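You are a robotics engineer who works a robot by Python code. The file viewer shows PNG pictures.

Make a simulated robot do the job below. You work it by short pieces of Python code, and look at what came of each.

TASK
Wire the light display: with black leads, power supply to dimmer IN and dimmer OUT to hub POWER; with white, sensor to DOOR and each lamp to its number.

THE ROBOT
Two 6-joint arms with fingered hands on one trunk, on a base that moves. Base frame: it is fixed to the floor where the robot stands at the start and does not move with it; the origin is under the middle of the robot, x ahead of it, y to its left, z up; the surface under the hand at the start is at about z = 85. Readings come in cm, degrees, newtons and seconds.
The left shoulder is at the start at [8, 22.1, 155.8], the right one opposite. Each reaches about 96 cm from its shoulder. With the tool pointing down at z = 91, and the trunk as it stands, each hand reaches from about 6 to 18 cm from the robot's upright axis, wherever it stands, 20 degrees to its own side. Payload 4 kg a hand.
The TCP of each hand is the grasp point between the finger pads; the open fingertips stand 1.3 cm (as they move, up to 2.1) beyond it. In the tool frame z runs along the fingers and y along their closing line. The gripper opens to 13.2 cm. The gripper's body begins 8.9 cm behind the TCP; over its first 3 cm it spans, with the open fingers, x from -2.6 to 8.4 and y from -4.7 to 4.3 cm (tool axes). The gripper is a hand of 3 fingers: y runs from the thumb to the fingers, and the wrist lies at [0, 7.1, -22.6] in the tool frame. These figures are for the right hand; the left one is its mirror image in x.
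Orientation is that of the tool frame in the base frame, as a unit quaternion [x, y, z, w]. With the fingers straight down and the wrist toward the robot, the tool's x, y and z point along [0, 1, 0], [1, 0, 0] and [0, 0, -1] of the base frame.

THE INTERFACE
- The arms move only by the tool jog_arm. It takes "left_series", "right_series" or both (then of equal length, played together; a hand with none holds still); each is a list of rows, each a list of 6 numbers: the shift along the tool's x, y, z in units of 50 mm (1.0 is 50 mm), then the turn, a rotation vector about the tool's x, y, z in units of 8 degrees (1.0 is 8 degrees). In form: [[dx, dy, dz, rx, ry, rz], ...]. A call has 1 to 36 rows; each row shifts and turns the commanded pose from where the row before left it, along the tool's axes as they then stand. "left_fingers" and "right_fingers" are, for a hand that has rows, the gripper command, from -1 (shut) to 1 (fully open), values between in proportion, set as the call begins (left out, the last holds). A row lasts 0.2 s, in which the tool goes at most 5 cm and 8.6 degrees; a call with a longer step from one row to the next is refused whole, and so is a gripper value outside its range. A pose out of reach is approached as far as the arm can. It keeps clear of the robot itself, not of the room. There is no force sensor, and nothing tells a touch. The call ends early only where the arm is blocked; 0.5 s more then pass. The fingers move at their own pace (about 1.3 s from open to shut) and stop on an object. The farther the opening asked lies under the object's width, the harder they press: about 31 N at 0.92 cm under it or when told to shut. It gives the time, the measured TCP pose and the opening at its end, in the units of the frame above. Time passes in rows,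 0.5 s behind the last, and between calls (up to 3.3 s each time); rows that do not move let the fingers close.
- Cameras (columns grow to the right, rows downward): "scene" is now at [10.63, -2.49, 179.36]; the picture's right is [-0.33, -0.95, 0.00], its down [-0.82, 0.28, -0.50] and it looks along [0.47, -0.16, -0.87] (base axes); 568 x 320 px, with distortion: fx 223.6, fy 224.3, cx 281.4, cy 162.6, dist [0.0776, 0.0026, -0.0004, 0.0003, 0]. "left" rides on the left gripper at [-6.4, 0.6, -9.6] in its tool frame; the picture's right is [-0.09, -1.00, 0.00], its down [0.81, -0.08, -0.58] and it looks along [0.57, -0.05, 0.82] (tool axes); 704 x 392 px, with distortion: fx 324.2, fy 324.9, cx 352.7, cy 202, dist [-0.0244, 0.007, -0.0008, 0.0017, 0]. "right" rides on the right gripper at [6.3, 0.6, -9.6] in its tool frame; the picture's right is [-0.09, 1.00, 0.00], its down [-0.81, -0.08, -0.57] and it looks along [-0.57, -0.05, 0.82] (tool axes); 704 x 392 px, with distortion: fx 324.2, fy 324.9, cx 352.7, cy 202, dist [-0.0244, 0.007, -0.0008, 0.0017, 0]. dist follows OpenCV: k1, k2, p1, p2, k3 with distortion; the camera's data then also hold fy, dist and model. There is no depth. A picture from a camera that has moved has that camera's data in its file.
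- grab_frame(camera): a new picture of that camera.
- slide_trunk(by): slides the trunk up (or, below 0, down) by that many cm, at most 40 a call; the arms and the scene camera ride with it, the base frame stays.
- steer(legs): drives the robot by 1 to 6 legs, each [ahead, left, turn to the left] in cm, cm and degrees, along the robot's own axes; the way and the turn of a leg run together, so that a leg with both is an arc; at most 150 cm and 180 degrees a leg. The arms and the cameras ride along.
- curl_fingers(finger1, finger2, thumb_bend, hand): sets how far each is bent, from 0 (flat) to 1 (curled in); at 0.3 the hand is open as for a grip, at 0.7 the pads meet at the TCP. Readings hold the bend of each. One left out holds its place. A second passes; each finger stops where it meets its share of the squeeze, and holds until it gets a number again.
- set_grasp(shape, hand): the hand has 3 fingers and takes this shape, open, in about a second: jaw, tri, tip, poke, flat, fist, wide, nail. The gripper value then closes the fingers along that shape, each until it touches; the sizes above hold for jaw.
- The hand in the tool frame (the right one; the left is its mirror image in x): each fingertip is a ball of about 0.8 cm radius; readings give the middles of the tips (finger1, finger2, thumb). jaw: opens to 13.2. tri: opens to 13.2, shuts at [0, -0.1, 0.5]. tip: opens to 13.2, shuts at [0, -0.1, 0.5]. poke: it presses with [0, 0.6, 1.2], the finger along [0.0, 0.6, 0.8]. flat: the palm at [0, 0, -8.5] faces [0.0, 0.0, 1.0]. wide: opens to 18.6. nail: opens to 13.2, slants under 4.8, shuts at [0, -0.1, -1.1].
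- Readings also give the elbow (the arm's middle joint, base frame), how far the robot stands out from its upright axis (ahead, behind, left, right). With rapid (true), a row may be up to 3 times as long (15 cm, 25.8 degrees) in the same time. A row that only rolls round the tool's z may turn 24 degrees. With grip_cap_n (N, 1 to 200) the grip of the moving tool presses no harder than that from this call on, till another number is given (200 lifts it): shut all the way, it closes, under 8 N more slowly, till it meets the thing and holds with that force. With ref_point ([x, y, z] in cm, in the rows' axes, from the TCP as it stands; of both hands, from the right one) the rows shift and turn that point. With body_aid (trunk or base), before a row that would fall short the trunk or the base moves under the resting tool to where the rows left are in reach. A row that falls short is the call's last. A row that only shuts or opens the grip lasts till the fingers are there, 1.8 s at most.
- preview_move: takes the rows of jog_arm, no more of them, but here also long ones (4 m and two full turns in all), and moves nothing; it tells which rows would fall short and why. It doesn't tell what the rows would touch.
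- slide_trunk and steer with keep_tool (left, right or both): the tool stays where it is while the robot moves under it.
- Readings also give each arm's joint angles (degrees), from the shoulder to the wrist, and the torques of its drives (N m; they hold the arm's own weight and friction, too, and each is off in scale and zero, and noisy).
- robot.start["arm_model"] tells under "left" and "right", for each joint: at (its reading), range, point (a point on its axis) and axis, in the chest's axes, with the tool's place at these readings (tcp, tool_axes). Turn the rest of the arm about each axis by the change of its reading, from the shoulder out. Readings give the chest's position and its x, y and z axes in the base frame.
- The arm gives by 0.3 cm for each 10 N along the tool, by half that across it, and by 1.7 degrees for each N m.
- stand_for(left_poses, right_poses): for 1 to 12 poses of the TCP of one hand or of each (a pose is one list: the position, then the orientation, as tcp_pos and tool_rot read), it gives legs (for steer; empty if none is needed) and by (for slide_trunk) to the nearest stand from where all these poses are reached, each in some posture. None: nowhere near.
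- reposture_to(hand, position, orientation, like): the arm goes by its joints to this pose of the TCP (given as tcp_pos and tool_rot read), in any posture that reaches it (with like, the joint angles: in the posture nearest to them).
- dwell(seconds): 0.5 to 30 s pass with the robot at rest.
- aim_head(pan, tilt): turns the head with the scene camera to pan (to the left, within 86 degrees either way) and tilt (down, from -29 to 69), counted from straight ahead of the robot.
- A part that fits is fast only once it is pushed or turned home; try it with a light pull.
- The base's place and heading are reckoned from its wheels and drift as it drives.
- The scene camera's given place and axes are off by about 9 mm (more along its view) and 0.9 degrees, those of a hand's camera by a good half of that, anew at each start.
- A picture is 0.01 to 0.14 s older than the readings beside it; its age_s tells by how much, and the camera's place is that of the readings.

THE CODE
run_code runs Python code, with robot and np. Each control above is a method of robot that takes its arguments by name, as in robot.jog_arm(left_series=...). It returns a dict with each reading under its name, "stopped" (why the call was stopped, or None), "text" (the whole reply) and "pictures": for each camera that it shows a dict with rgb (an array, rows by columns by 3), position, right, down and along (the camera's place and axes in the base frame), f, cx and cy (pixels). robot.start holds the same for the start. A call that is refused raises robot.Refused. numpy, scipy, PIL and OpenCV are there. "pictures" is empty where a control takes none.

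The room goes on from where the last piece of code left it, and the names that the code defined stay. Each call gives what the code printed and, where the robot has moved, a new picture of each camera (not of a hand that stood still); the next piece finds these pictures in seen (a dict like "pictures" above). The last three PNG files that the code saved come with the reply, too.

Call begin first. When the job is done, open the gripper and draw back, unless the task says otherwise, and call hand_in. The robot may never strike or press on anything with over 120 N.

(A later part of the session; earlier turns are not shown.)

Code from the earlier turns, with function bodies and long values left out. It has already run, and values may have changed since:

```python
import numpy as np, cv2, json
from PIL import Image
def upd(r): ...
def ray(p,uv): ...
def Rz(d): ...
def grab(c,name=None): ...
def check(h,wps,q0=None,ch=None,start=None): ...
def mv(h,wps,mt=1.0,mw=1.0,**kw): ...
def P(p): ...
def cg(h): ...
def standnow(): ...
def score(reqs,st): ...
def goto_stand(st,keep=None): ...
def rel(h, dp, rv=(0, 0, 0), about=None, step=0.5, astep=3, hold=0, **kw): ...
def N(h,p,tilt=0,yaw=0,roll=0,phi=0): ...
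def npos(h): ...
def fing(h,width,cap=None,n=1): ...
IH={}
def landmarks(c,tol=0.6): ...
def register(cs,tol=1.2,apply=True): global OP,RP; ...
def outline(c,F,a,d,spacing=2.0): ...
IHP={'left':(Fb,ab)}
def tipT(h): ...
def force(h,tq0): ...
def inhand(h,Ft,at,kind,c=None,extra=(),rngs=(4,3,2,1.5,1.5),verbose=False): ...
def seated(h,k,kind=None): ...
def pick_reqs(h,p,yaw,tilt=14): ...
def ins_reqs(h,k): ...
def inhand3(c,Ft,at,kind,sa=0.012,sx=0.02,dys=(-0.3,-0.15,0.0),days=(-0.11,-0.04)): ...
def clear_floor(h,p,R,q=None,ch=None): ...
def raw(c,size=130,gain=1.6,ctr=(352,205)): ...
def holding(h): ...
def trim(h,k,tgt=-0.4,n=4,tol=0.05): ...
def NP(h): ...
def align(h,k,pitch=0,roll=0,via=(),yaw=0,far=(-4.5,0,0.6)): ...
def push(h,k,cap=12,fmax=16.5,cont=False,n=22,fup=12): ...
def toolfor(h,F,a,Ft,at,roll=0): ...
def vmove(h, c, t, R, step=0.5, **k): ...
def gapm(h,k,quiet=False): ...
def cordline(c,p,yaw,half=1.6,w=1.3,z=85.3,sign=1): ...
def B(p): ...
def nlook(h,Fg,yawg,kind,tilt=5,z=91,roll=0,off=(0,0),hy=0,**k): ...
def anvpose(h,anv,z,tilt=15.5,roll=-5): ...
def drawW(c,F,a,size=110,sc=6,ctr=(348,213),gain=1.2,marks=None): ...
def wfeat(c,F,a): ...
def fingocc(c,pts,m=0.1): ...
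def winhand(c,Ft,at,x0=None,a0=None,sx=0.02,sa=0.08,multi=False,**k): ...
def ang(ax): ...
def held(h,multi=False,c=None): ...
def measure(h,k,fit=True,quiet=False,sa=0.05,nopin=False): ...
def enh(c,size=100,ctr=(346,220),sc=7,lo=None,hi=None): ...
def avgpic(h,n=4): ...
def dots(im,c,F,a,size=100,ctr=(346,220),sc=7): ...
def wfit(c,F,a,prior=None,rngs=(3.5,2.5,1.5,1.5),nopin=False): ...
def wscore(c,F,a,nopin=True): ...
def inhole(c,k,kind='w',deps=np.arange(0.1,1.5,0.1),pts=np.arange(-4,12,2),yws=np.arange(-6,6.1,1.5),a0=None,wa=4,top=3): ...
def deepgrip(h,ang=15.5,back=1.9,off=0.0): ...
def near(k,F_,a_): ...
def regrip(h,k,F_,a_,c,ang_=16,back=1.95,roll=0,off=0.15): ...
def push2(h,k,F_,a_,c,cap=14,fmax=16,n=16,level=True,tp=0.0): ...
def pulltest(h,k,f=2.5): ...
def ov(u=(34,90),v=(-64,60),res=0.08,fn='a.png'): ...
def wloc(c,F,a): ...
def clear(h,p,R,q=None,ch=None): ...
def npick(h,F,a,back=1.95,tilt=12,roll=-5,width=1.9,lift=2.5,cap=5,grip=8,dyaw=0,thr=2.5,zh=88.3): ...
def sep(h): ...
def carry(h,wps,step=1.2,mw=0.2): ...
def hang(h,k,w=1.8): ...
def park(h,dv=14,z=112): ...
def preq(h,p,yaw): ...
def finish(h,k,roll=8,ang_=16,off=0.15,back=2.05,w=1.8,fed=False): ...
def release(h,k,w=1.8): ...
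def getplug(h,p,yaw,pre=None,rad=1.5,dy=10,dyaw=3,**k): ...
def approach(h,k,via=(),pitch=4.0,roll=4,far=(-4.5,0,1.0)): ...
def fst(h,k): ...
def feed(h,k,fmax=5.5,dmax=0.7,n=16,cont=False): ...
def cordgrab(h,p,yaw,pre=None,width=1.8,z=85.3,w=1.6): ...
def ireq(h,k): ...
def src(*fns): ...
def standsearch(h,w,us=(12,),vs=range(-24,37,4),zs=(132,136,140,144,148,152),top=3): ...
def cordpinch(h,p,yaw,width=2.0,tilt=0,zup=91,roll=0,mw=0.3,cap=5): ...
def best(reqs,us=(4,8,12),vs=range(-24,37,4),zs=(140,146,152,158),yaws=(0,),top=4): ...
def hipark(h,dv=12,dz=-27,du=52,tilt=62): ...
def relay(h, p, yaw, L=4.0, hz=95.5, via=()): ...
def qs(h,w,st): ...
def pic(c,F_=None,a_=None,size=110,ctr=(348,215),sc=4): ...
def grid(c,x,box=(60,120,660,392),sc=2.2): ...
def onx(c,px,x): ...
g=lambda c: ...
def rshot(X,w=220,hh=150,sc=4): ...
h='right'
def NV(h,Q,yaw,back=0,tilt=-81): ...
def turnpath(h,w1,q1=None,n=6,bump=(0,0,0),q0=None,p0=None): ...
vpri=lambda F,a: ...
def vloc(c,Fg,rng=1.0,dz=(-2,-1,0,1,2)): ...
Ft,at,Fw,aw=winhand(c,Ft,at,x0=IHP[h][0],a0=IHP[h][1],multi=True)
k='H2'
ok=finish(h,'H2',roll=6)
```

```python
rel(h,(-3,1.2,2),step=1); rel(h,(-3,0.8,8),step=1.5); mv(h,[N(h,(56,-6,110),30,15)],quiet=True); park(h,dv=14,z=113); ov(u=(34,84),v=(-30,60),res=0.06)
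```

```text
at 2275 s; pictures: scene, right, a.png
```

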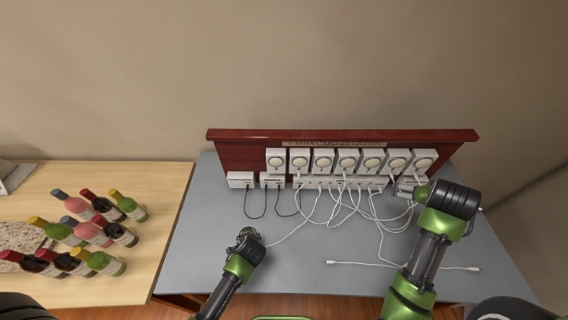

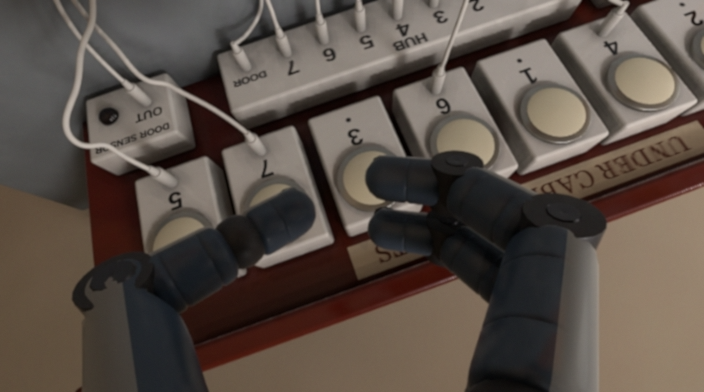

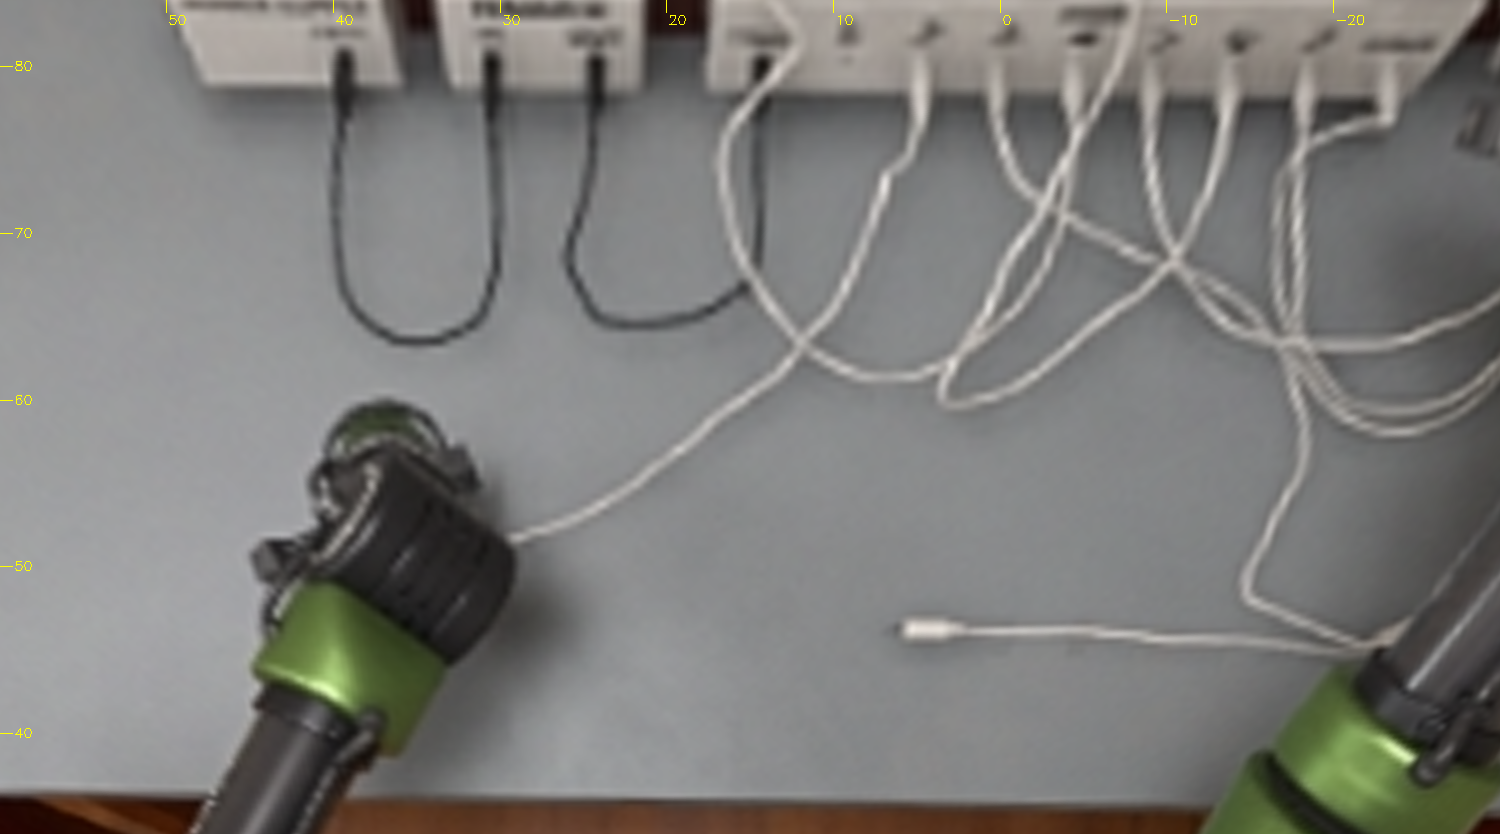

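```python
h='left'
mv(h,[N(h,(52,32.5,92),5,-66),N(h,(55.5,33.5,97.5),6,-66)],step=0.8,quiet=True); upd(robot.dwell(seconds=3)); c=cg(h)
Image.fromarray(cv2.resize(c['rgb'][0:220,250:550],None,fx=3,fy=3,interpolation=cv2.INTER_CUBIC)).save('a.png')
```

```text
at 2282 s; pictures: scene, left, a.png
```

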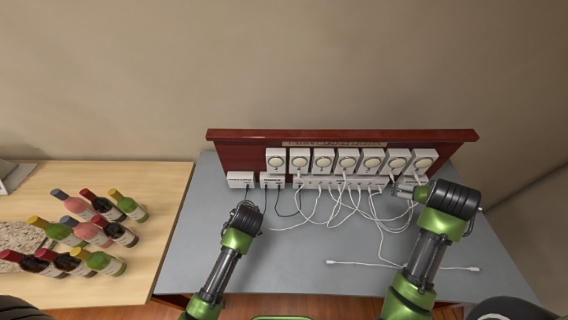

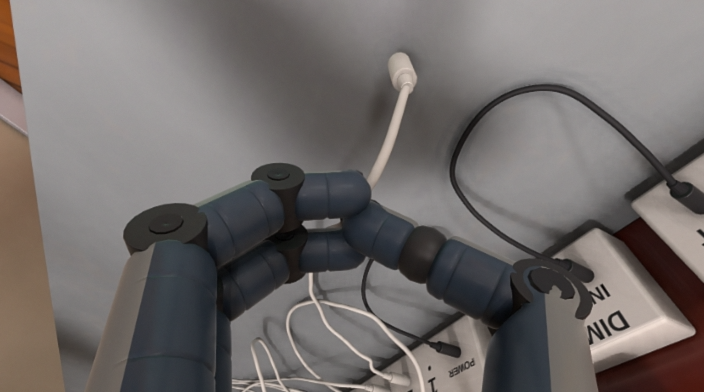

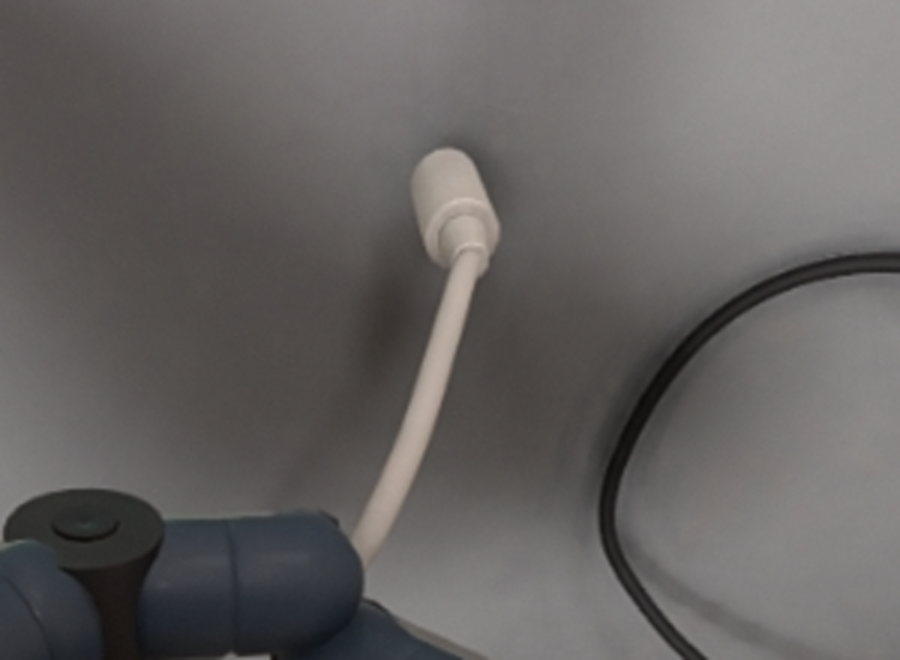

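```python
d=ray(c,(404,78))[0]; zc=324*1.124/26*1.04; X=c['position']+d*zc/(d@c['along']); print('barrel rear',P(X),'pinch',npos(h),P(X)-npos(h))
T=P(X); tipz=T[2]-3.95; n=npos(h); print('tip z',tipz)
hd=Rz(40)[:2,0]; rel_end=np.array([1.2,5.8])          # relief end from the pinch when laid
n1=n+[0,0,85.2-tipz]; relief=T[:2]-hd*5.6; n2=np.r_[relief-rel_end,87.3]; print(n1,n2)
mid=np.r_[T[:2]-hd*4.2-(T[:2]-n[:2])*0.5-rel_end*0.5,91.5]
mv(h,[N(h,n1,6,-66),N(h,(n1*0.65+mid*0.35)+[0,0,0.8],6,-66),N(h,mid,5,-67),N(h,n2,3,-68)],step=0.6,quiet=True,mt=0.4); c=cg(h)
```

```text
barrel rear [56.37 36.88 90.56] pinch [55.53 33.51 97.27] [ 0.84  3.37 -6.71]
tip z 86.61306622995093
[55.53 33.51 95.86] [50.88 27.48 87.3 ]
at 2288 s; pictures: scene, left
```

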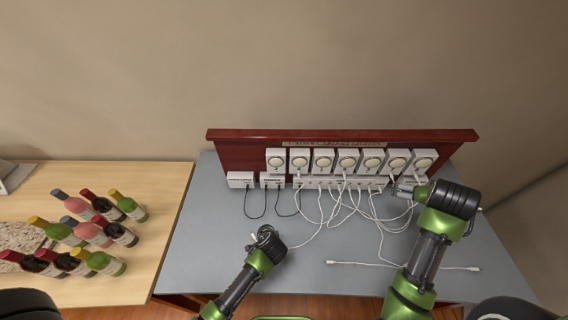

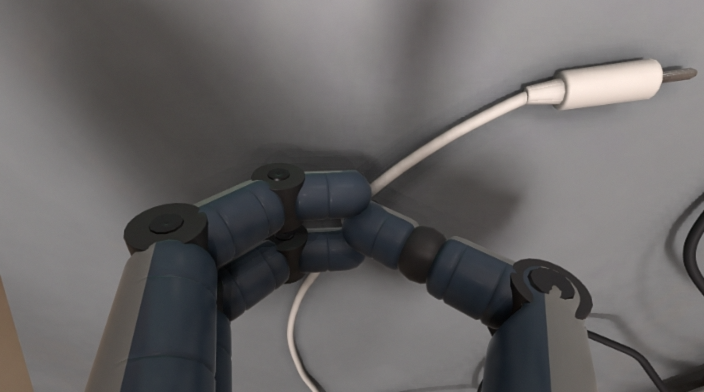

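```python
w=[N(h,(50.9,27.5,86.6),2,-95)]; print(check(h,w)); mv(h,w,step=0.5,astep=3,quiet=True,mt=0.2); rel(h,(0,0,-0.3)); fing(h,1.8,cap=30); rel(h,(0,0,7),step=1.5); c=cg(h); Image.fromarray(c['rgb']).save('b.png')
mv(h,[N(h,(55,48,108),30,-35)],quiet=True); hipark('left'); ov(u=(34,84),v=(-30,60),res=0.06)
```

```text
{'margin': 28.4, 'jump': 9.3, 'err': 0.0, 'minq6': 49, 'table': 0.64, 'wall': 21.0, 'q': array([ -32.2,  -11.4,    0. ,   95.9,  -20.7,  -49.1, -143.6])}
at 2299 s; pictures: scene, left, b.png, a.png
```

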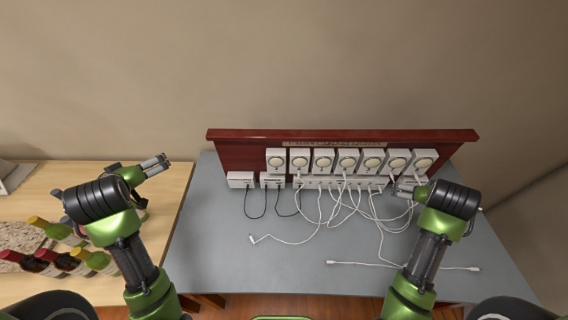

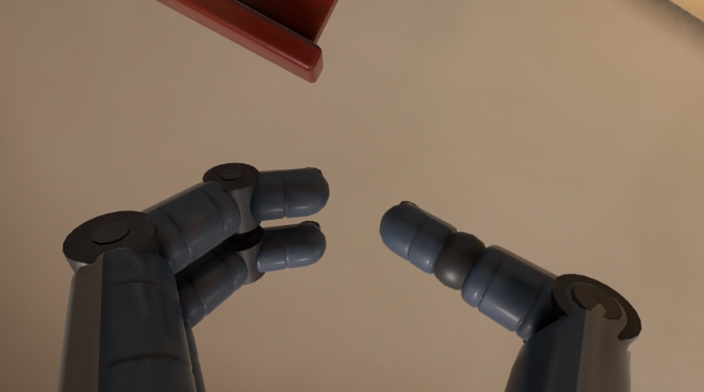

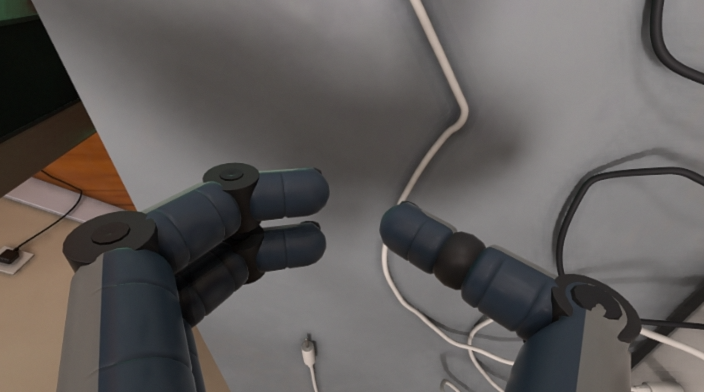

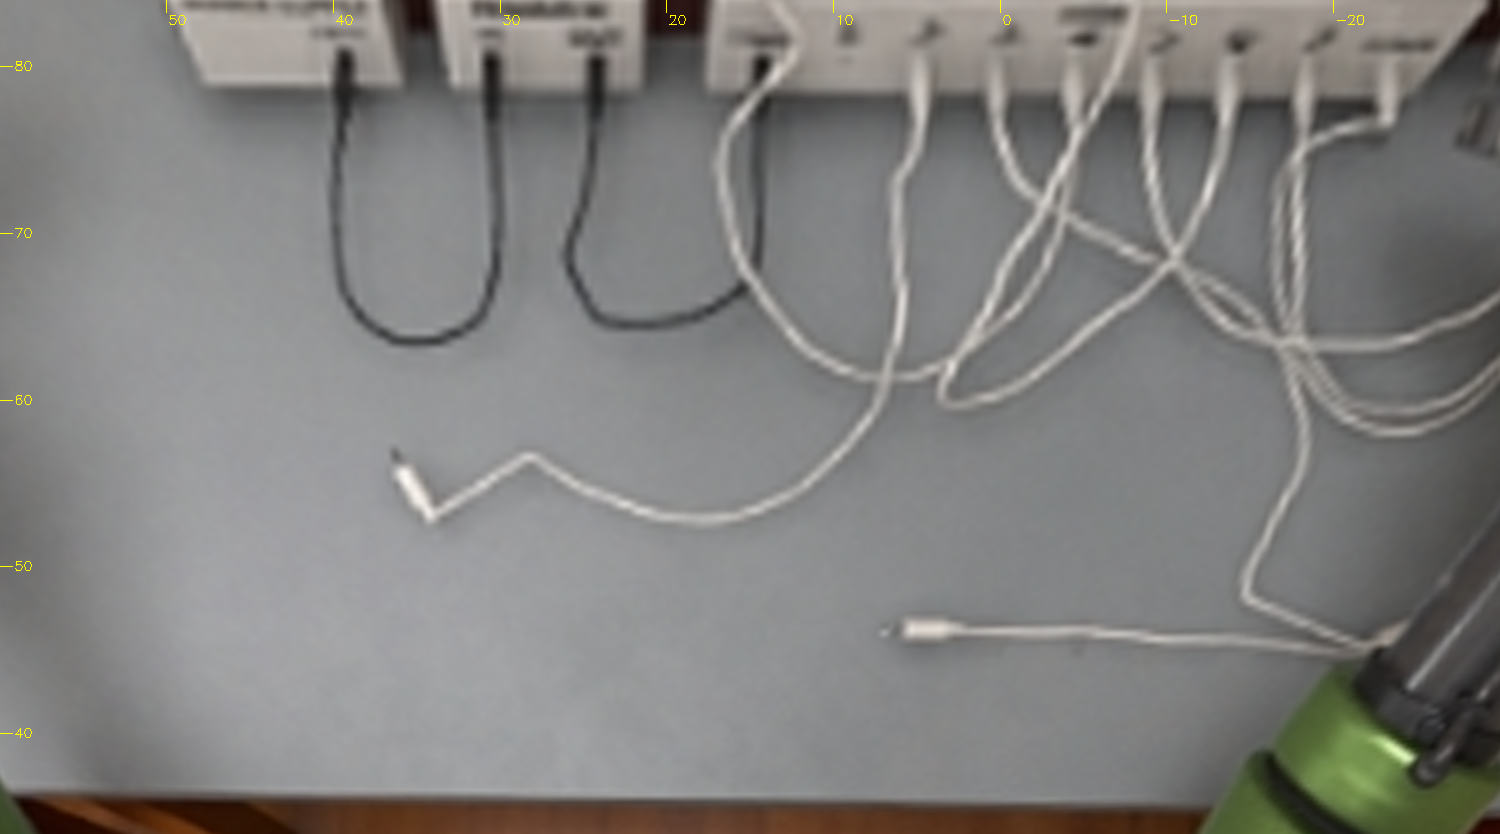

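```python
h='right'; print(best(preq(h,(54.5,35),36)+ireq(h,'L2'),us=(8,11.3),vs=(30,33,36),zs=(150,154,158)))
goto_stand((11.3,35,156,0)); register([cg('right')],tol=1.5)
ok=getplug(h,(56.1,36),33,pre=[N(h,(53,22,104),22,25),N(h,(53,33,98),10,33)],back=1.85)
```

```text
[(24, (8, 36, 158, 0)), (21, (11.3, 36, 158, 0)), (20, (8, 33, 158, 0)), (19, (11.3, 33, 158, 0))]
stand [ 11.35  34.87 155.94   0.04] [52.8, 29.0, 43.9, 46.8]
register n [23] d [ 0.07  0.   -0.11  0.1 ] rms 0.15
fit inliers [(78, 105)] bias [0.44] 
located [55.77 36.33 85.67] yaw 31.6 score 0.24
touch 3 [54.27 35.18 86.01] 4.0
pre [-1.72 -0.09 -0.57] [-0.99 -0.07  0.11] lifted [-1.69 -0.2  -0.51] [-0.98 -0.09  0.17] [(51, 71)] [5, 10, 11, 2, 5, 4, 3, 7, 4] [[1.13, 1.07, -1.11], [-1.18, 0.97, -1.1], [-0.06, -1.17, -1.29]]
sep 2.19
at 2316 s; pictures: scene, right, left, a.png
```

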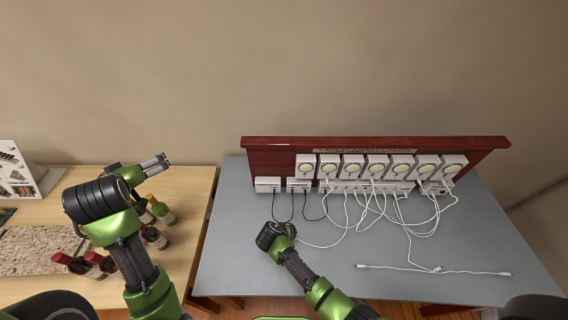

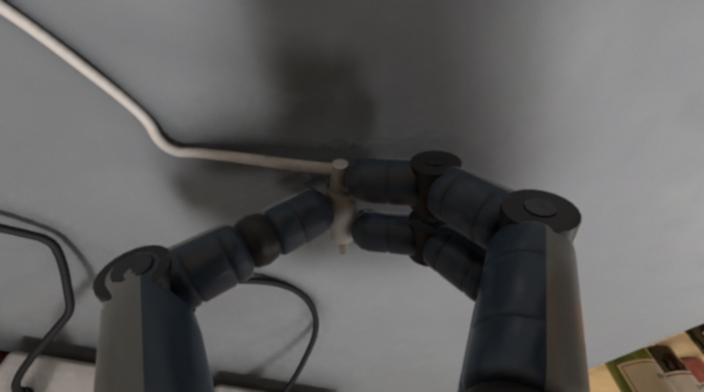

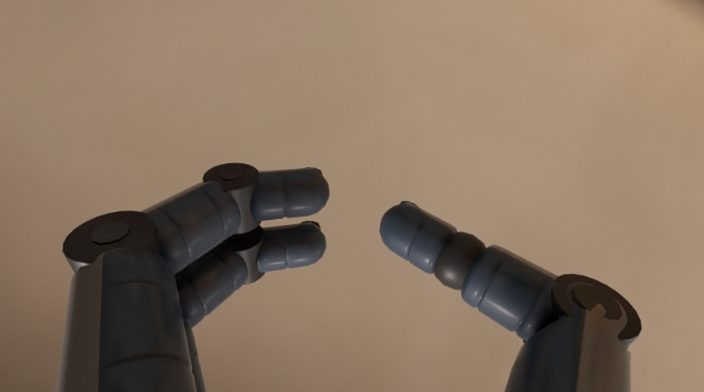

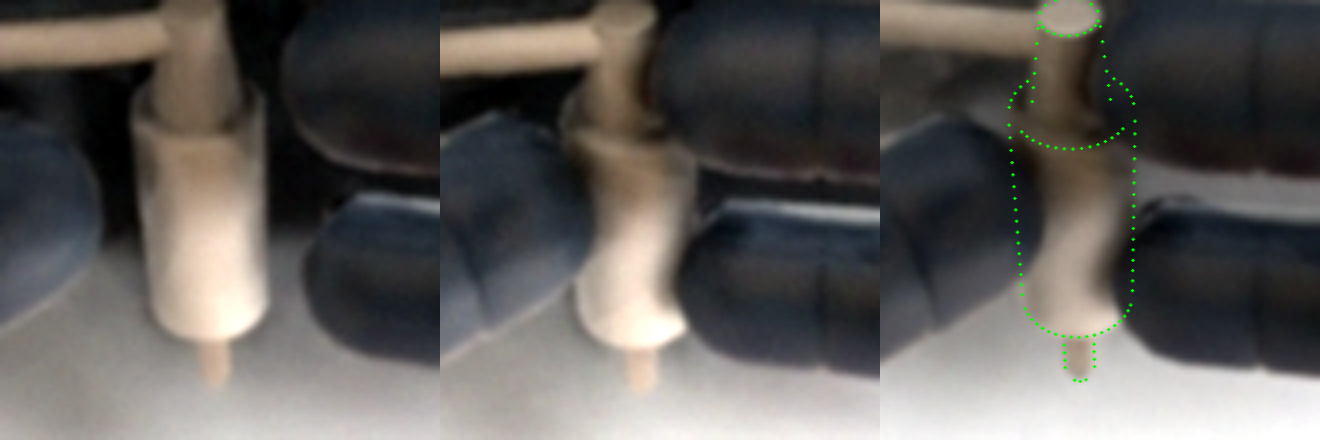

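```python
k='L2'
ok=approach(h,k,via=[N(h,(54.5,30,93),10,25),N(h,(58,25,99),12,12),N(h,(66,25,102),13,5)],pitch=5.5,roll=0); print(ok)
```

```text
sep [2.19, 2.19, 2.19, 2.15, 2.15]
tip-hole [-1.81 -0.16  0.31] yaw -0.0 pitch 4.9 Ft [-1.68 -0.19 -0.48] [-0.98 -0.08  0.18] [(40, 62)] [7, 12, 11, 2, 3, 0, 0, 0, 5] lm 22 rms 0.13
tip-hole [-0.7  -0.02  0.48] yaw 0.2 pitch 5.1 Ft [-1.69 -0.18 -0.46] [-0.98 -0.08  0.18] [(48, 71)] [6, 14, 10, 2, 6, 3, 2, 2, 3] lm 23 rms 0.20
clear 1.22 5
True
at 2326 s; pictures: scene, right, b.png
```

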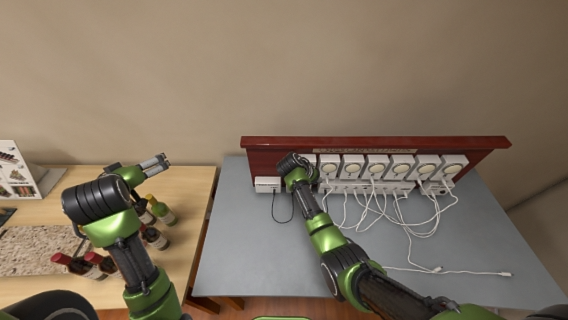

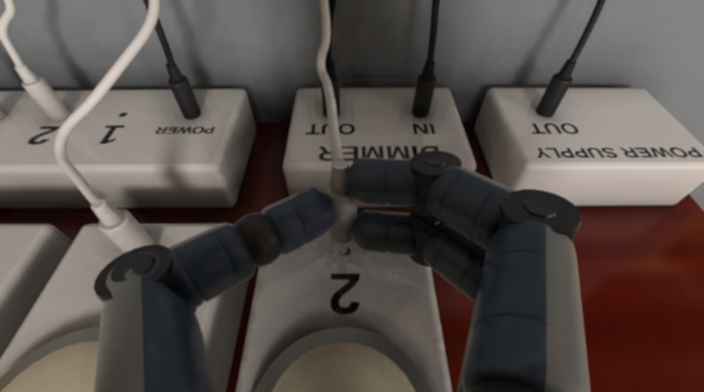

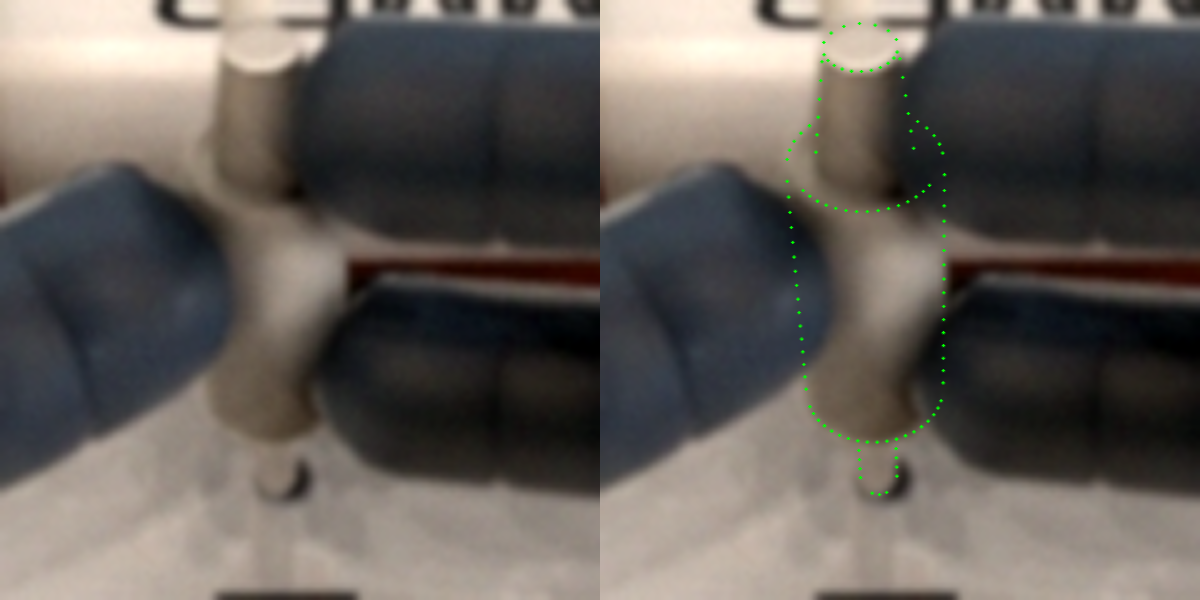

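```python
ok=finish(h,'L2',roll=2,ang_=18)
```

```text
e [-0.27 -0.06 -0.05] F [0. 0. 0.] yaw 0.2 pitch 5.1 clear 0.65 lm 21 sep 2.15
e [-0.16  0.01  0.05] F [ 1.5 -0.6 -1.4] yaw 0.2 pitch 5.0 clear 0.54 lm 22 sep 2.15
e [ 0.08 -0.    0.05] F [ 0.1  0.2 -0.4] yaw 0.2 pitch 5.0 clear 0.32 lm 22 sep 2.15
e [0.21 0.   0.07] F [-2.1  0.5 -0.4] yaw 0.2 pitch 5.0 clear 0.23 lm 22 sep 2.15
e [0.32 0.04 0.04] F [-4.7  0.3 -0.9] yaw 0.2 pitch 5.1 clear 0.15 lm 23 sep 2.15
e [0.41 0.01 0.09] F [-6.7  0.6 -0.2] yaw 0.2 pitch 5.1 clear 0.19 lm 23 sep 2.15
e [0.61 0.05 0.23] F [-1.4 -0.3 -1.1] yaw 0.2 pitch 5.1 clear 0.30 lm 23 sep 2.15
inhole gap 0.67 yaw -0.1 pitch 4.6 [(49, 94)] [0, 8, 11, 4, 15, 0, 0, 7, 4] Ft [-1.83 -0.21 -0.23] [-0.98 -0.08  0.19] lm 23
inhole gap 0.73 yaw 0.3 pitch 4.2 [(66, 100)] [4, 17, 11, 6, 18, 0, 0, 4, 6] Ft [-1.99 -0.07 -0.49] [-0.95 -0.09  0.32] lm 23
inhole gap 0.74 yaw 0.3 pitch 4.0 [(59, 93)] [7, 10, 9, 5, 17, 0, 0, 5, 6] Ft [-1.86 -0.17 -0.43] [-0.95 -0.09  0.31] lm 23
inhole gap 0.69 yaw -0.2 pitch 3.2 [(39, 69)] [5, 9, 11, 3, 5, 0, 0, 5, 1] Ft [-1.92 -0.19 -0.44] [-0.94 -0.09  0.32] lm 22
[[1.23, 1.0, -1.15], [-1.2, 1.08, -1.13], [0.05, -1.2, -1.26]]
gap 0.64 off [-0.03  0.03] yaw 0.2 pitch 1.0 F [0. 0. 0.] clear 0.61 lm 23
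gap 0.48 off [-0.05  0.09] yaw 0.2 pitch 0.9 F [-3.   0.2 -0.5] clear 0.48 lm 23
gap 0.40 off [-0.01  0.06] yaw 0.2 pitch 0.8 F [-4.5 -1.  -0.7] clear 0.40 lm 22
gap 0.31 off [-0.03  0.1 ] yaw 0.2 pitch 0.9 F [-6.9  0.1 -1.2] clear 0.37 lm 23
gap -0.00 off [-0.01  0.04] yaw 0.2 pitch 0.9 F [-4.1 -0.9 -1.4] clear 0.23 lm 22
gap -0.12 off [-0.    0.03] yaw 0.2 pitch 0.8 F [-8.  -1.1 -1.2] clear 0.11 lm 21
gap -0.15 off [-0.    0.01] yaw 0.2 pitch 0.8 F [-12.   -0.9  -1. ] clear 0.08 lm 22
inhole gap 0.06 yaw -0.7 pitch -1.0 [(43, 64)] [9, 6, 11, 5, 2, 0, 0, 5, 5] Ft [-1.72 -0.19 -0.51] [-0.93 -0.11  0.35] lm 22
HOME
pull: gap -0.01 F [ 6.8 -2.1 -2.8]
inhole gap -0.00 yaw -0.3 pitch -1.0 [(59, 102)] [7, 12, 11, 6, 16, 0, 0, 5, 2] Ft [-1.62 -0.15 -0.38] [-0.93 -0.1   0.36] lm 22
inhole gap -0.06 yaw -0.3 pitch 0.0 [(72, 100)] [15, 17, 9, 7, 19, 0, 0, 5, 0] Ft [-1.76 -0.13  2.06] [-0.94 -0.1   0.34] lm 26
DONE L2
at 2348 s; pictures: scene, right, a.png
```

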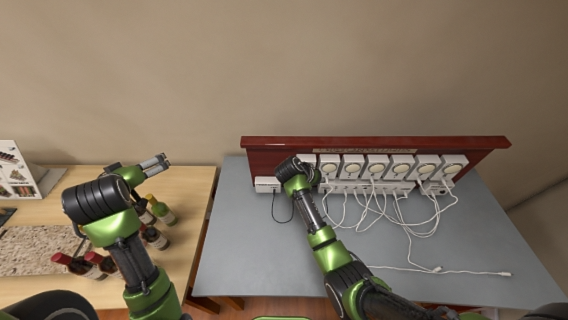

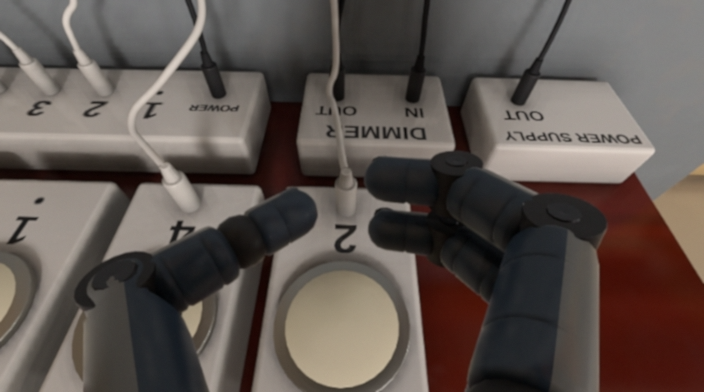

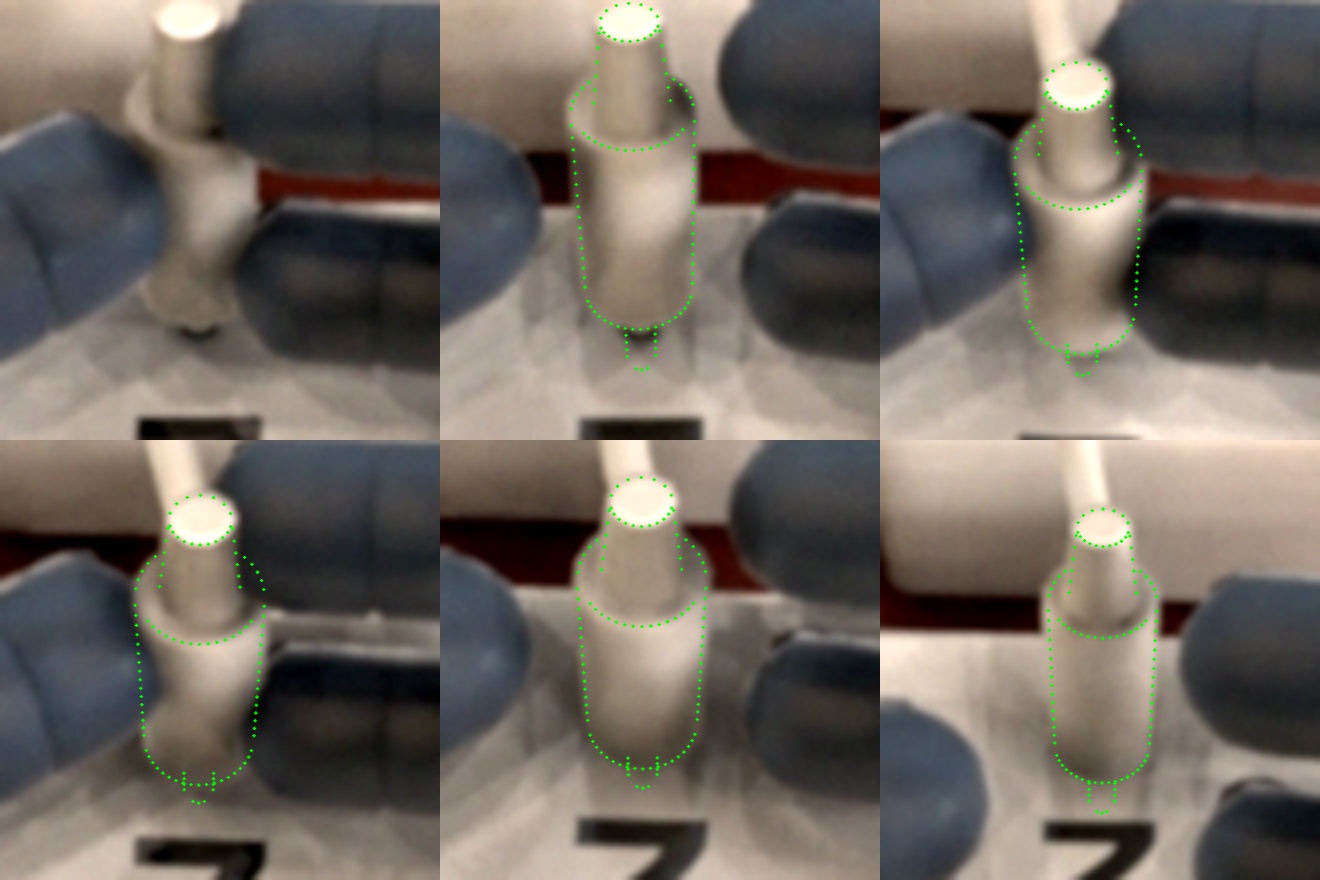

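```python
rel(h,(-6,0,6),step=2.5); mv(h,[N(h,(58,5,113),35,15)],quiet=True); park(h,dv=22,z=116)
goto_stand((5,22.7,157.7,0)); register([cg('right')],tol=1.5); ov(u=(34,84),v=(-54,44),res=0.06)
h='left'; print(score([(h,N(h,(46.3,-4,86),2,-90)),(h,N(h,(46.3,-4,92),3,-90))],standnow()))
```

```text
stand [  5.37  23.07 157.61  -0.09] [53.0, 29.0, 44.2, 54.3]
register n [15] d [ 0.08  0.15 -0.04 -0.1 ] rms 0.09
-50
at 2358 s; pictures: scene, right, left, a.png
```

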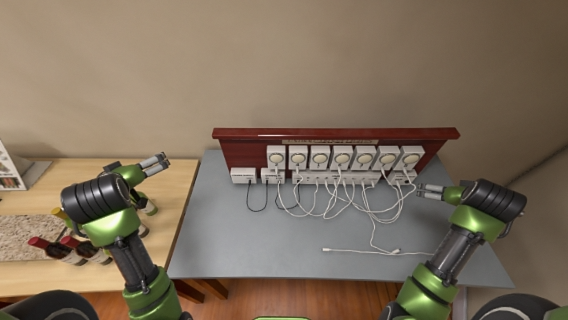

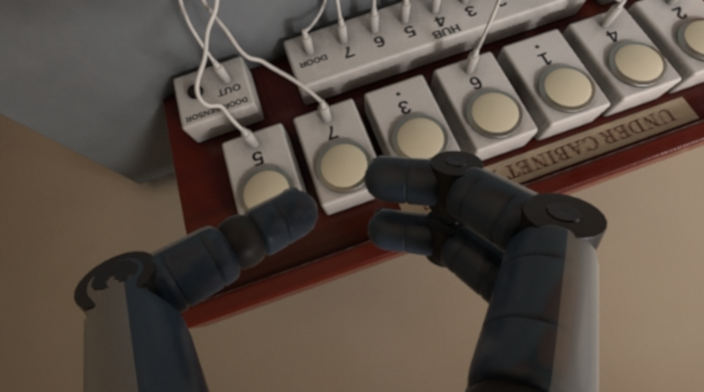

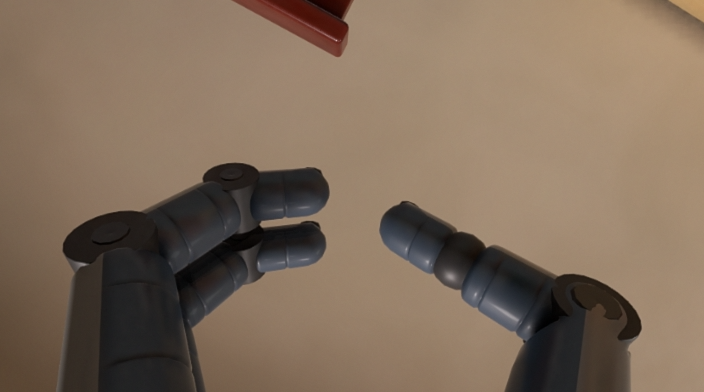

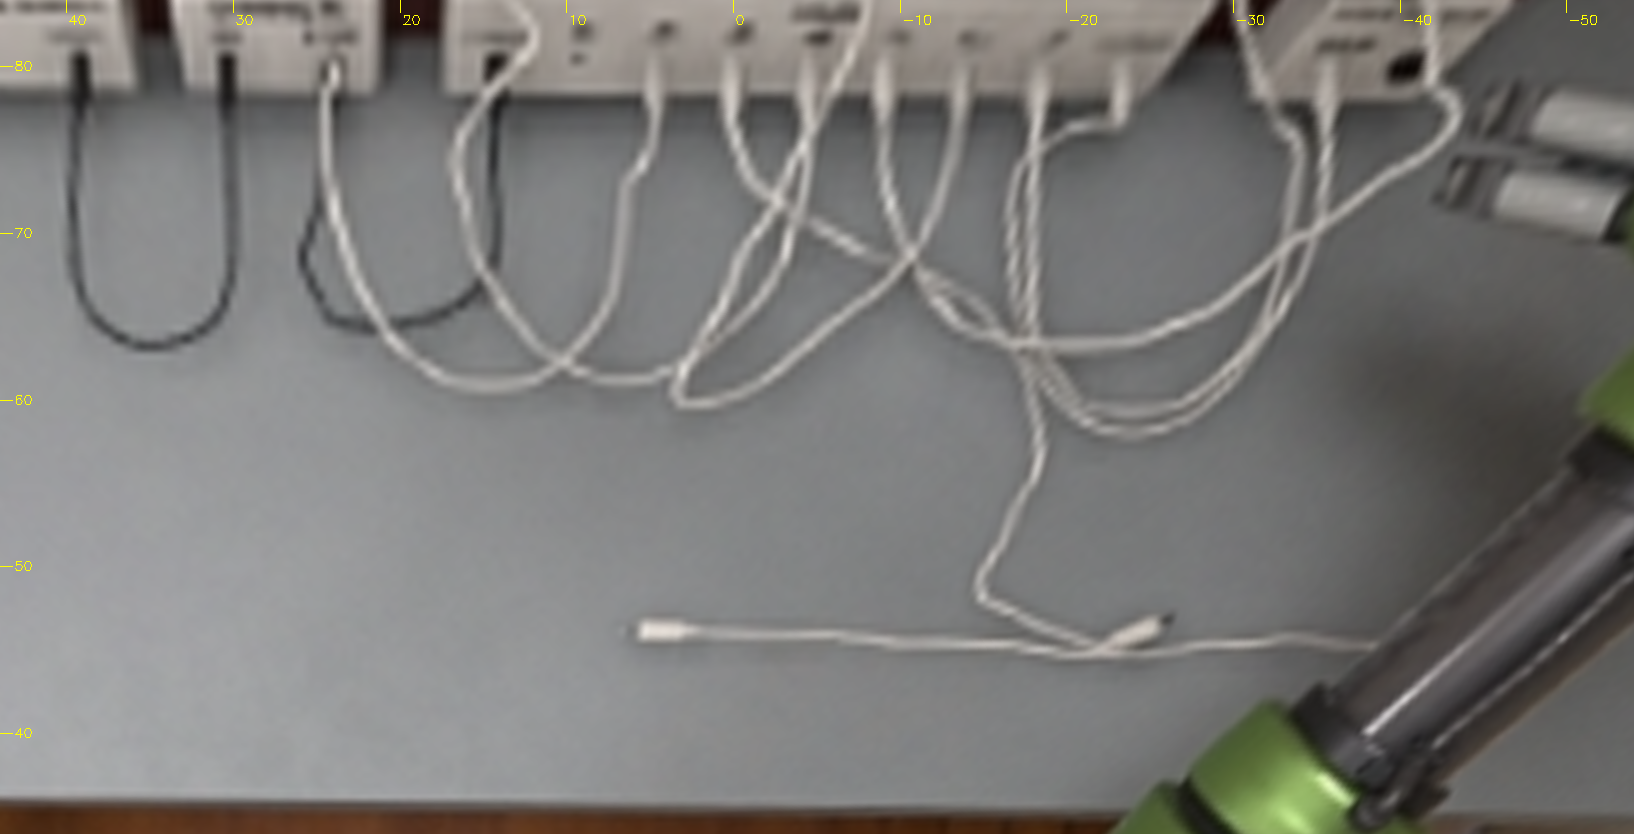

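```python
r1=[(h,N(h,(46.1,-3.5,86),2,-92)),(h,N(h,(46.1,-3.5,92),3,-92))]
print([(z,round(score(r1,(5.4,23,z,0)))) for z in (140,144,148,152)],[(z,round(score(r1,(5.4,15,z,0)))) for z in (144,148,152,157)])
s=standnow(); goto_stand((s[0],s[1],146,s[3]))
q,yw=cordgrab(h,(46.0,-3.5),-92,pre=[N(h,(50,30,108),30,-40),N(h,(46,3,98),8,-85)],width=1.6)
```

```text
[(140, 34), (144, 39), (148, 30), (152, 15)] [(144, 37), (148, 43), (152, 41), (157, 25)]
stand [  5.06  22.63 145.97   0.  ] [52.8, 29.0, 44.1, 54.4]
cord at [46.5  -3.52 85.3 ] yaw -87.9 res 0.02 contrast 47
touch 3 [46.37 -3.6  85.96] 2.4
0.02 [[-1.24, 0.57, -1.09], [1.26, 0.48, -1.05], [0.0, -0.63, -1.17]]
at 2372 s; pictures: scene, right, left
```

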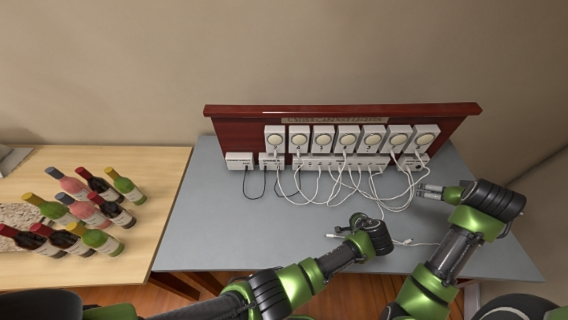

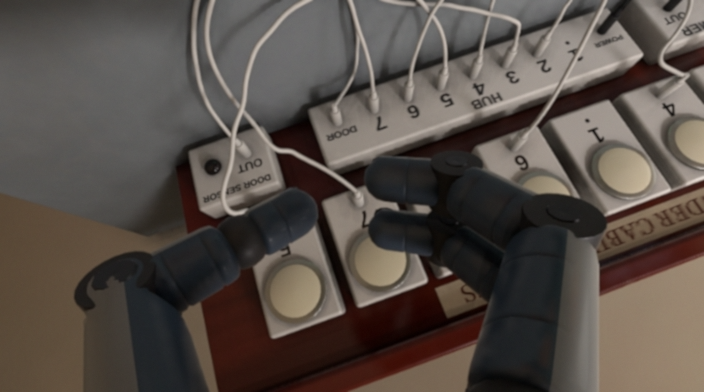

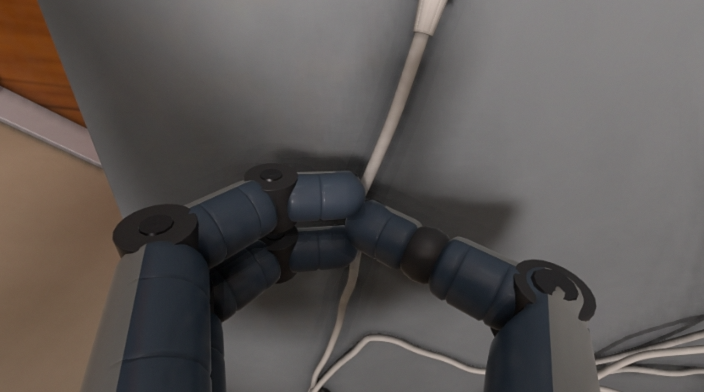

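```python
fing(h,0,cap=8)
wps=[N(h,(45,-3,98),6,-85),N(h,(44,14,104),8,-72),N(h,(48,30,106),10,-58)]; print(check(h,wps)); mv(h,wps,step=1.2,quiet=True)
ps=grab('scene'); Image.fromarray(ps['rgb'][150:300,200:460]).resize((1300,750),Image.LANCZOS).save('a.png')
s=standnow(); goto_stand((s[0],s[1],157.7,s[3])); print(npos(h))
wps=[N(h,(52,32,126),20,-55),N(h,(57,26,136),28,-55)]; print(check(h,wps)); mv(h,wps,step=0.9,quiet=True)
```

```text
{'margin': 15.8, 'jump': 6.3, 'err': 0.0, 'minq6': 73, 'table': 4.25, 'wall': 24.44, 'q': array([ -28.9,   -1.9,    0. ,  130.8,  -30. ,  -98.2, -128.2])}
stand [  4.79  22.66 157.74   0.  ] [51.9, 29.0, 31.8, 54.5]
[ 47.83  30.27 117.73]
{'margin': 4.0, 'jump': 3.6, 'err': 0.0, 'minq6': 99, 'table': 31.62, 'wall': 24.82, 'q': array([ -23.8,   24.3,    0. ,  131.6,  -22.9, -111. , -127.9])}
at 2391 s; pictures: scene, right, left, a.png
```

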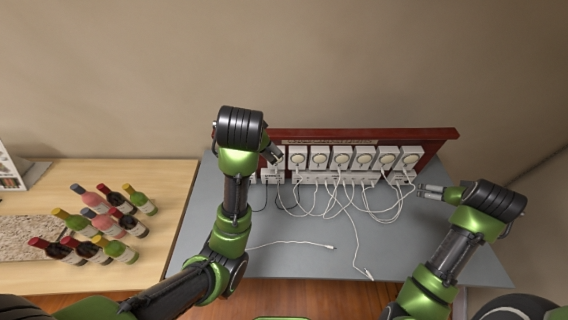

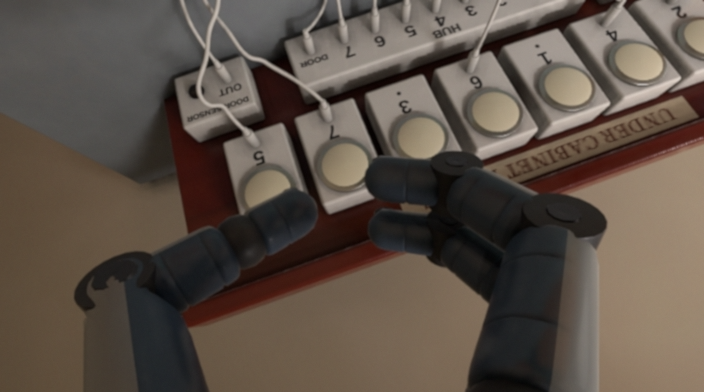

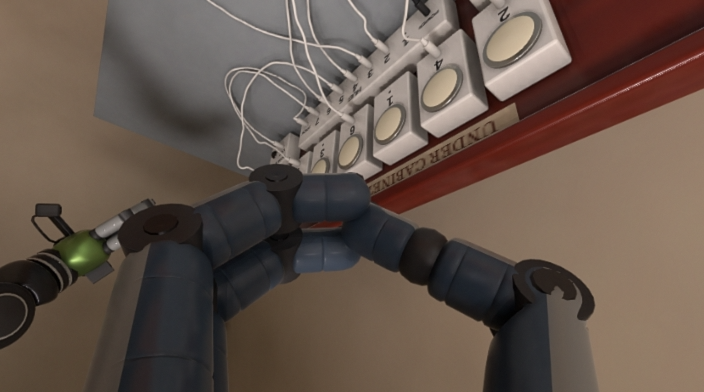

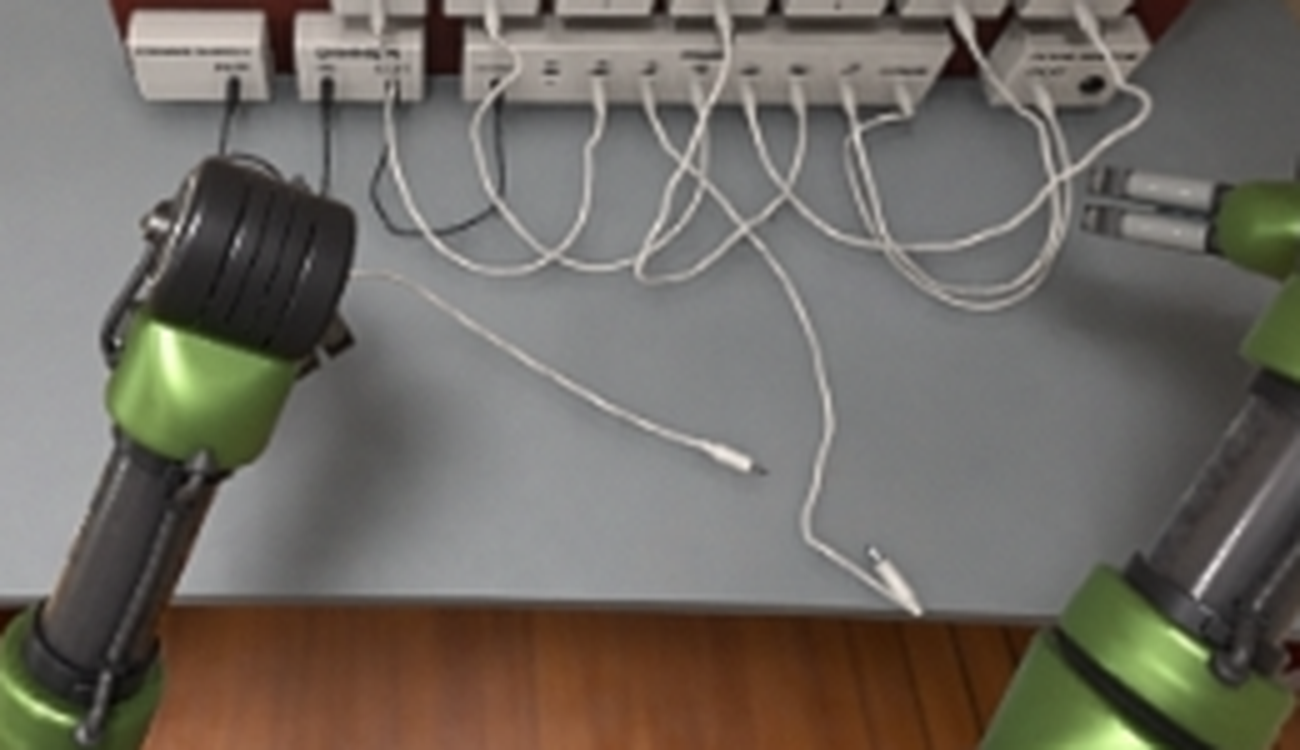

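```python
fing(h,2.3,cap=30); mv(h,[N(h,(58,48,130),45,-25)],quiet=True); hipark('left',dv=16); ov(u=(30,84),v=(-34,66),res=0.06)
```

```text
at 2396 s; pictures: scene, left, a.png
```

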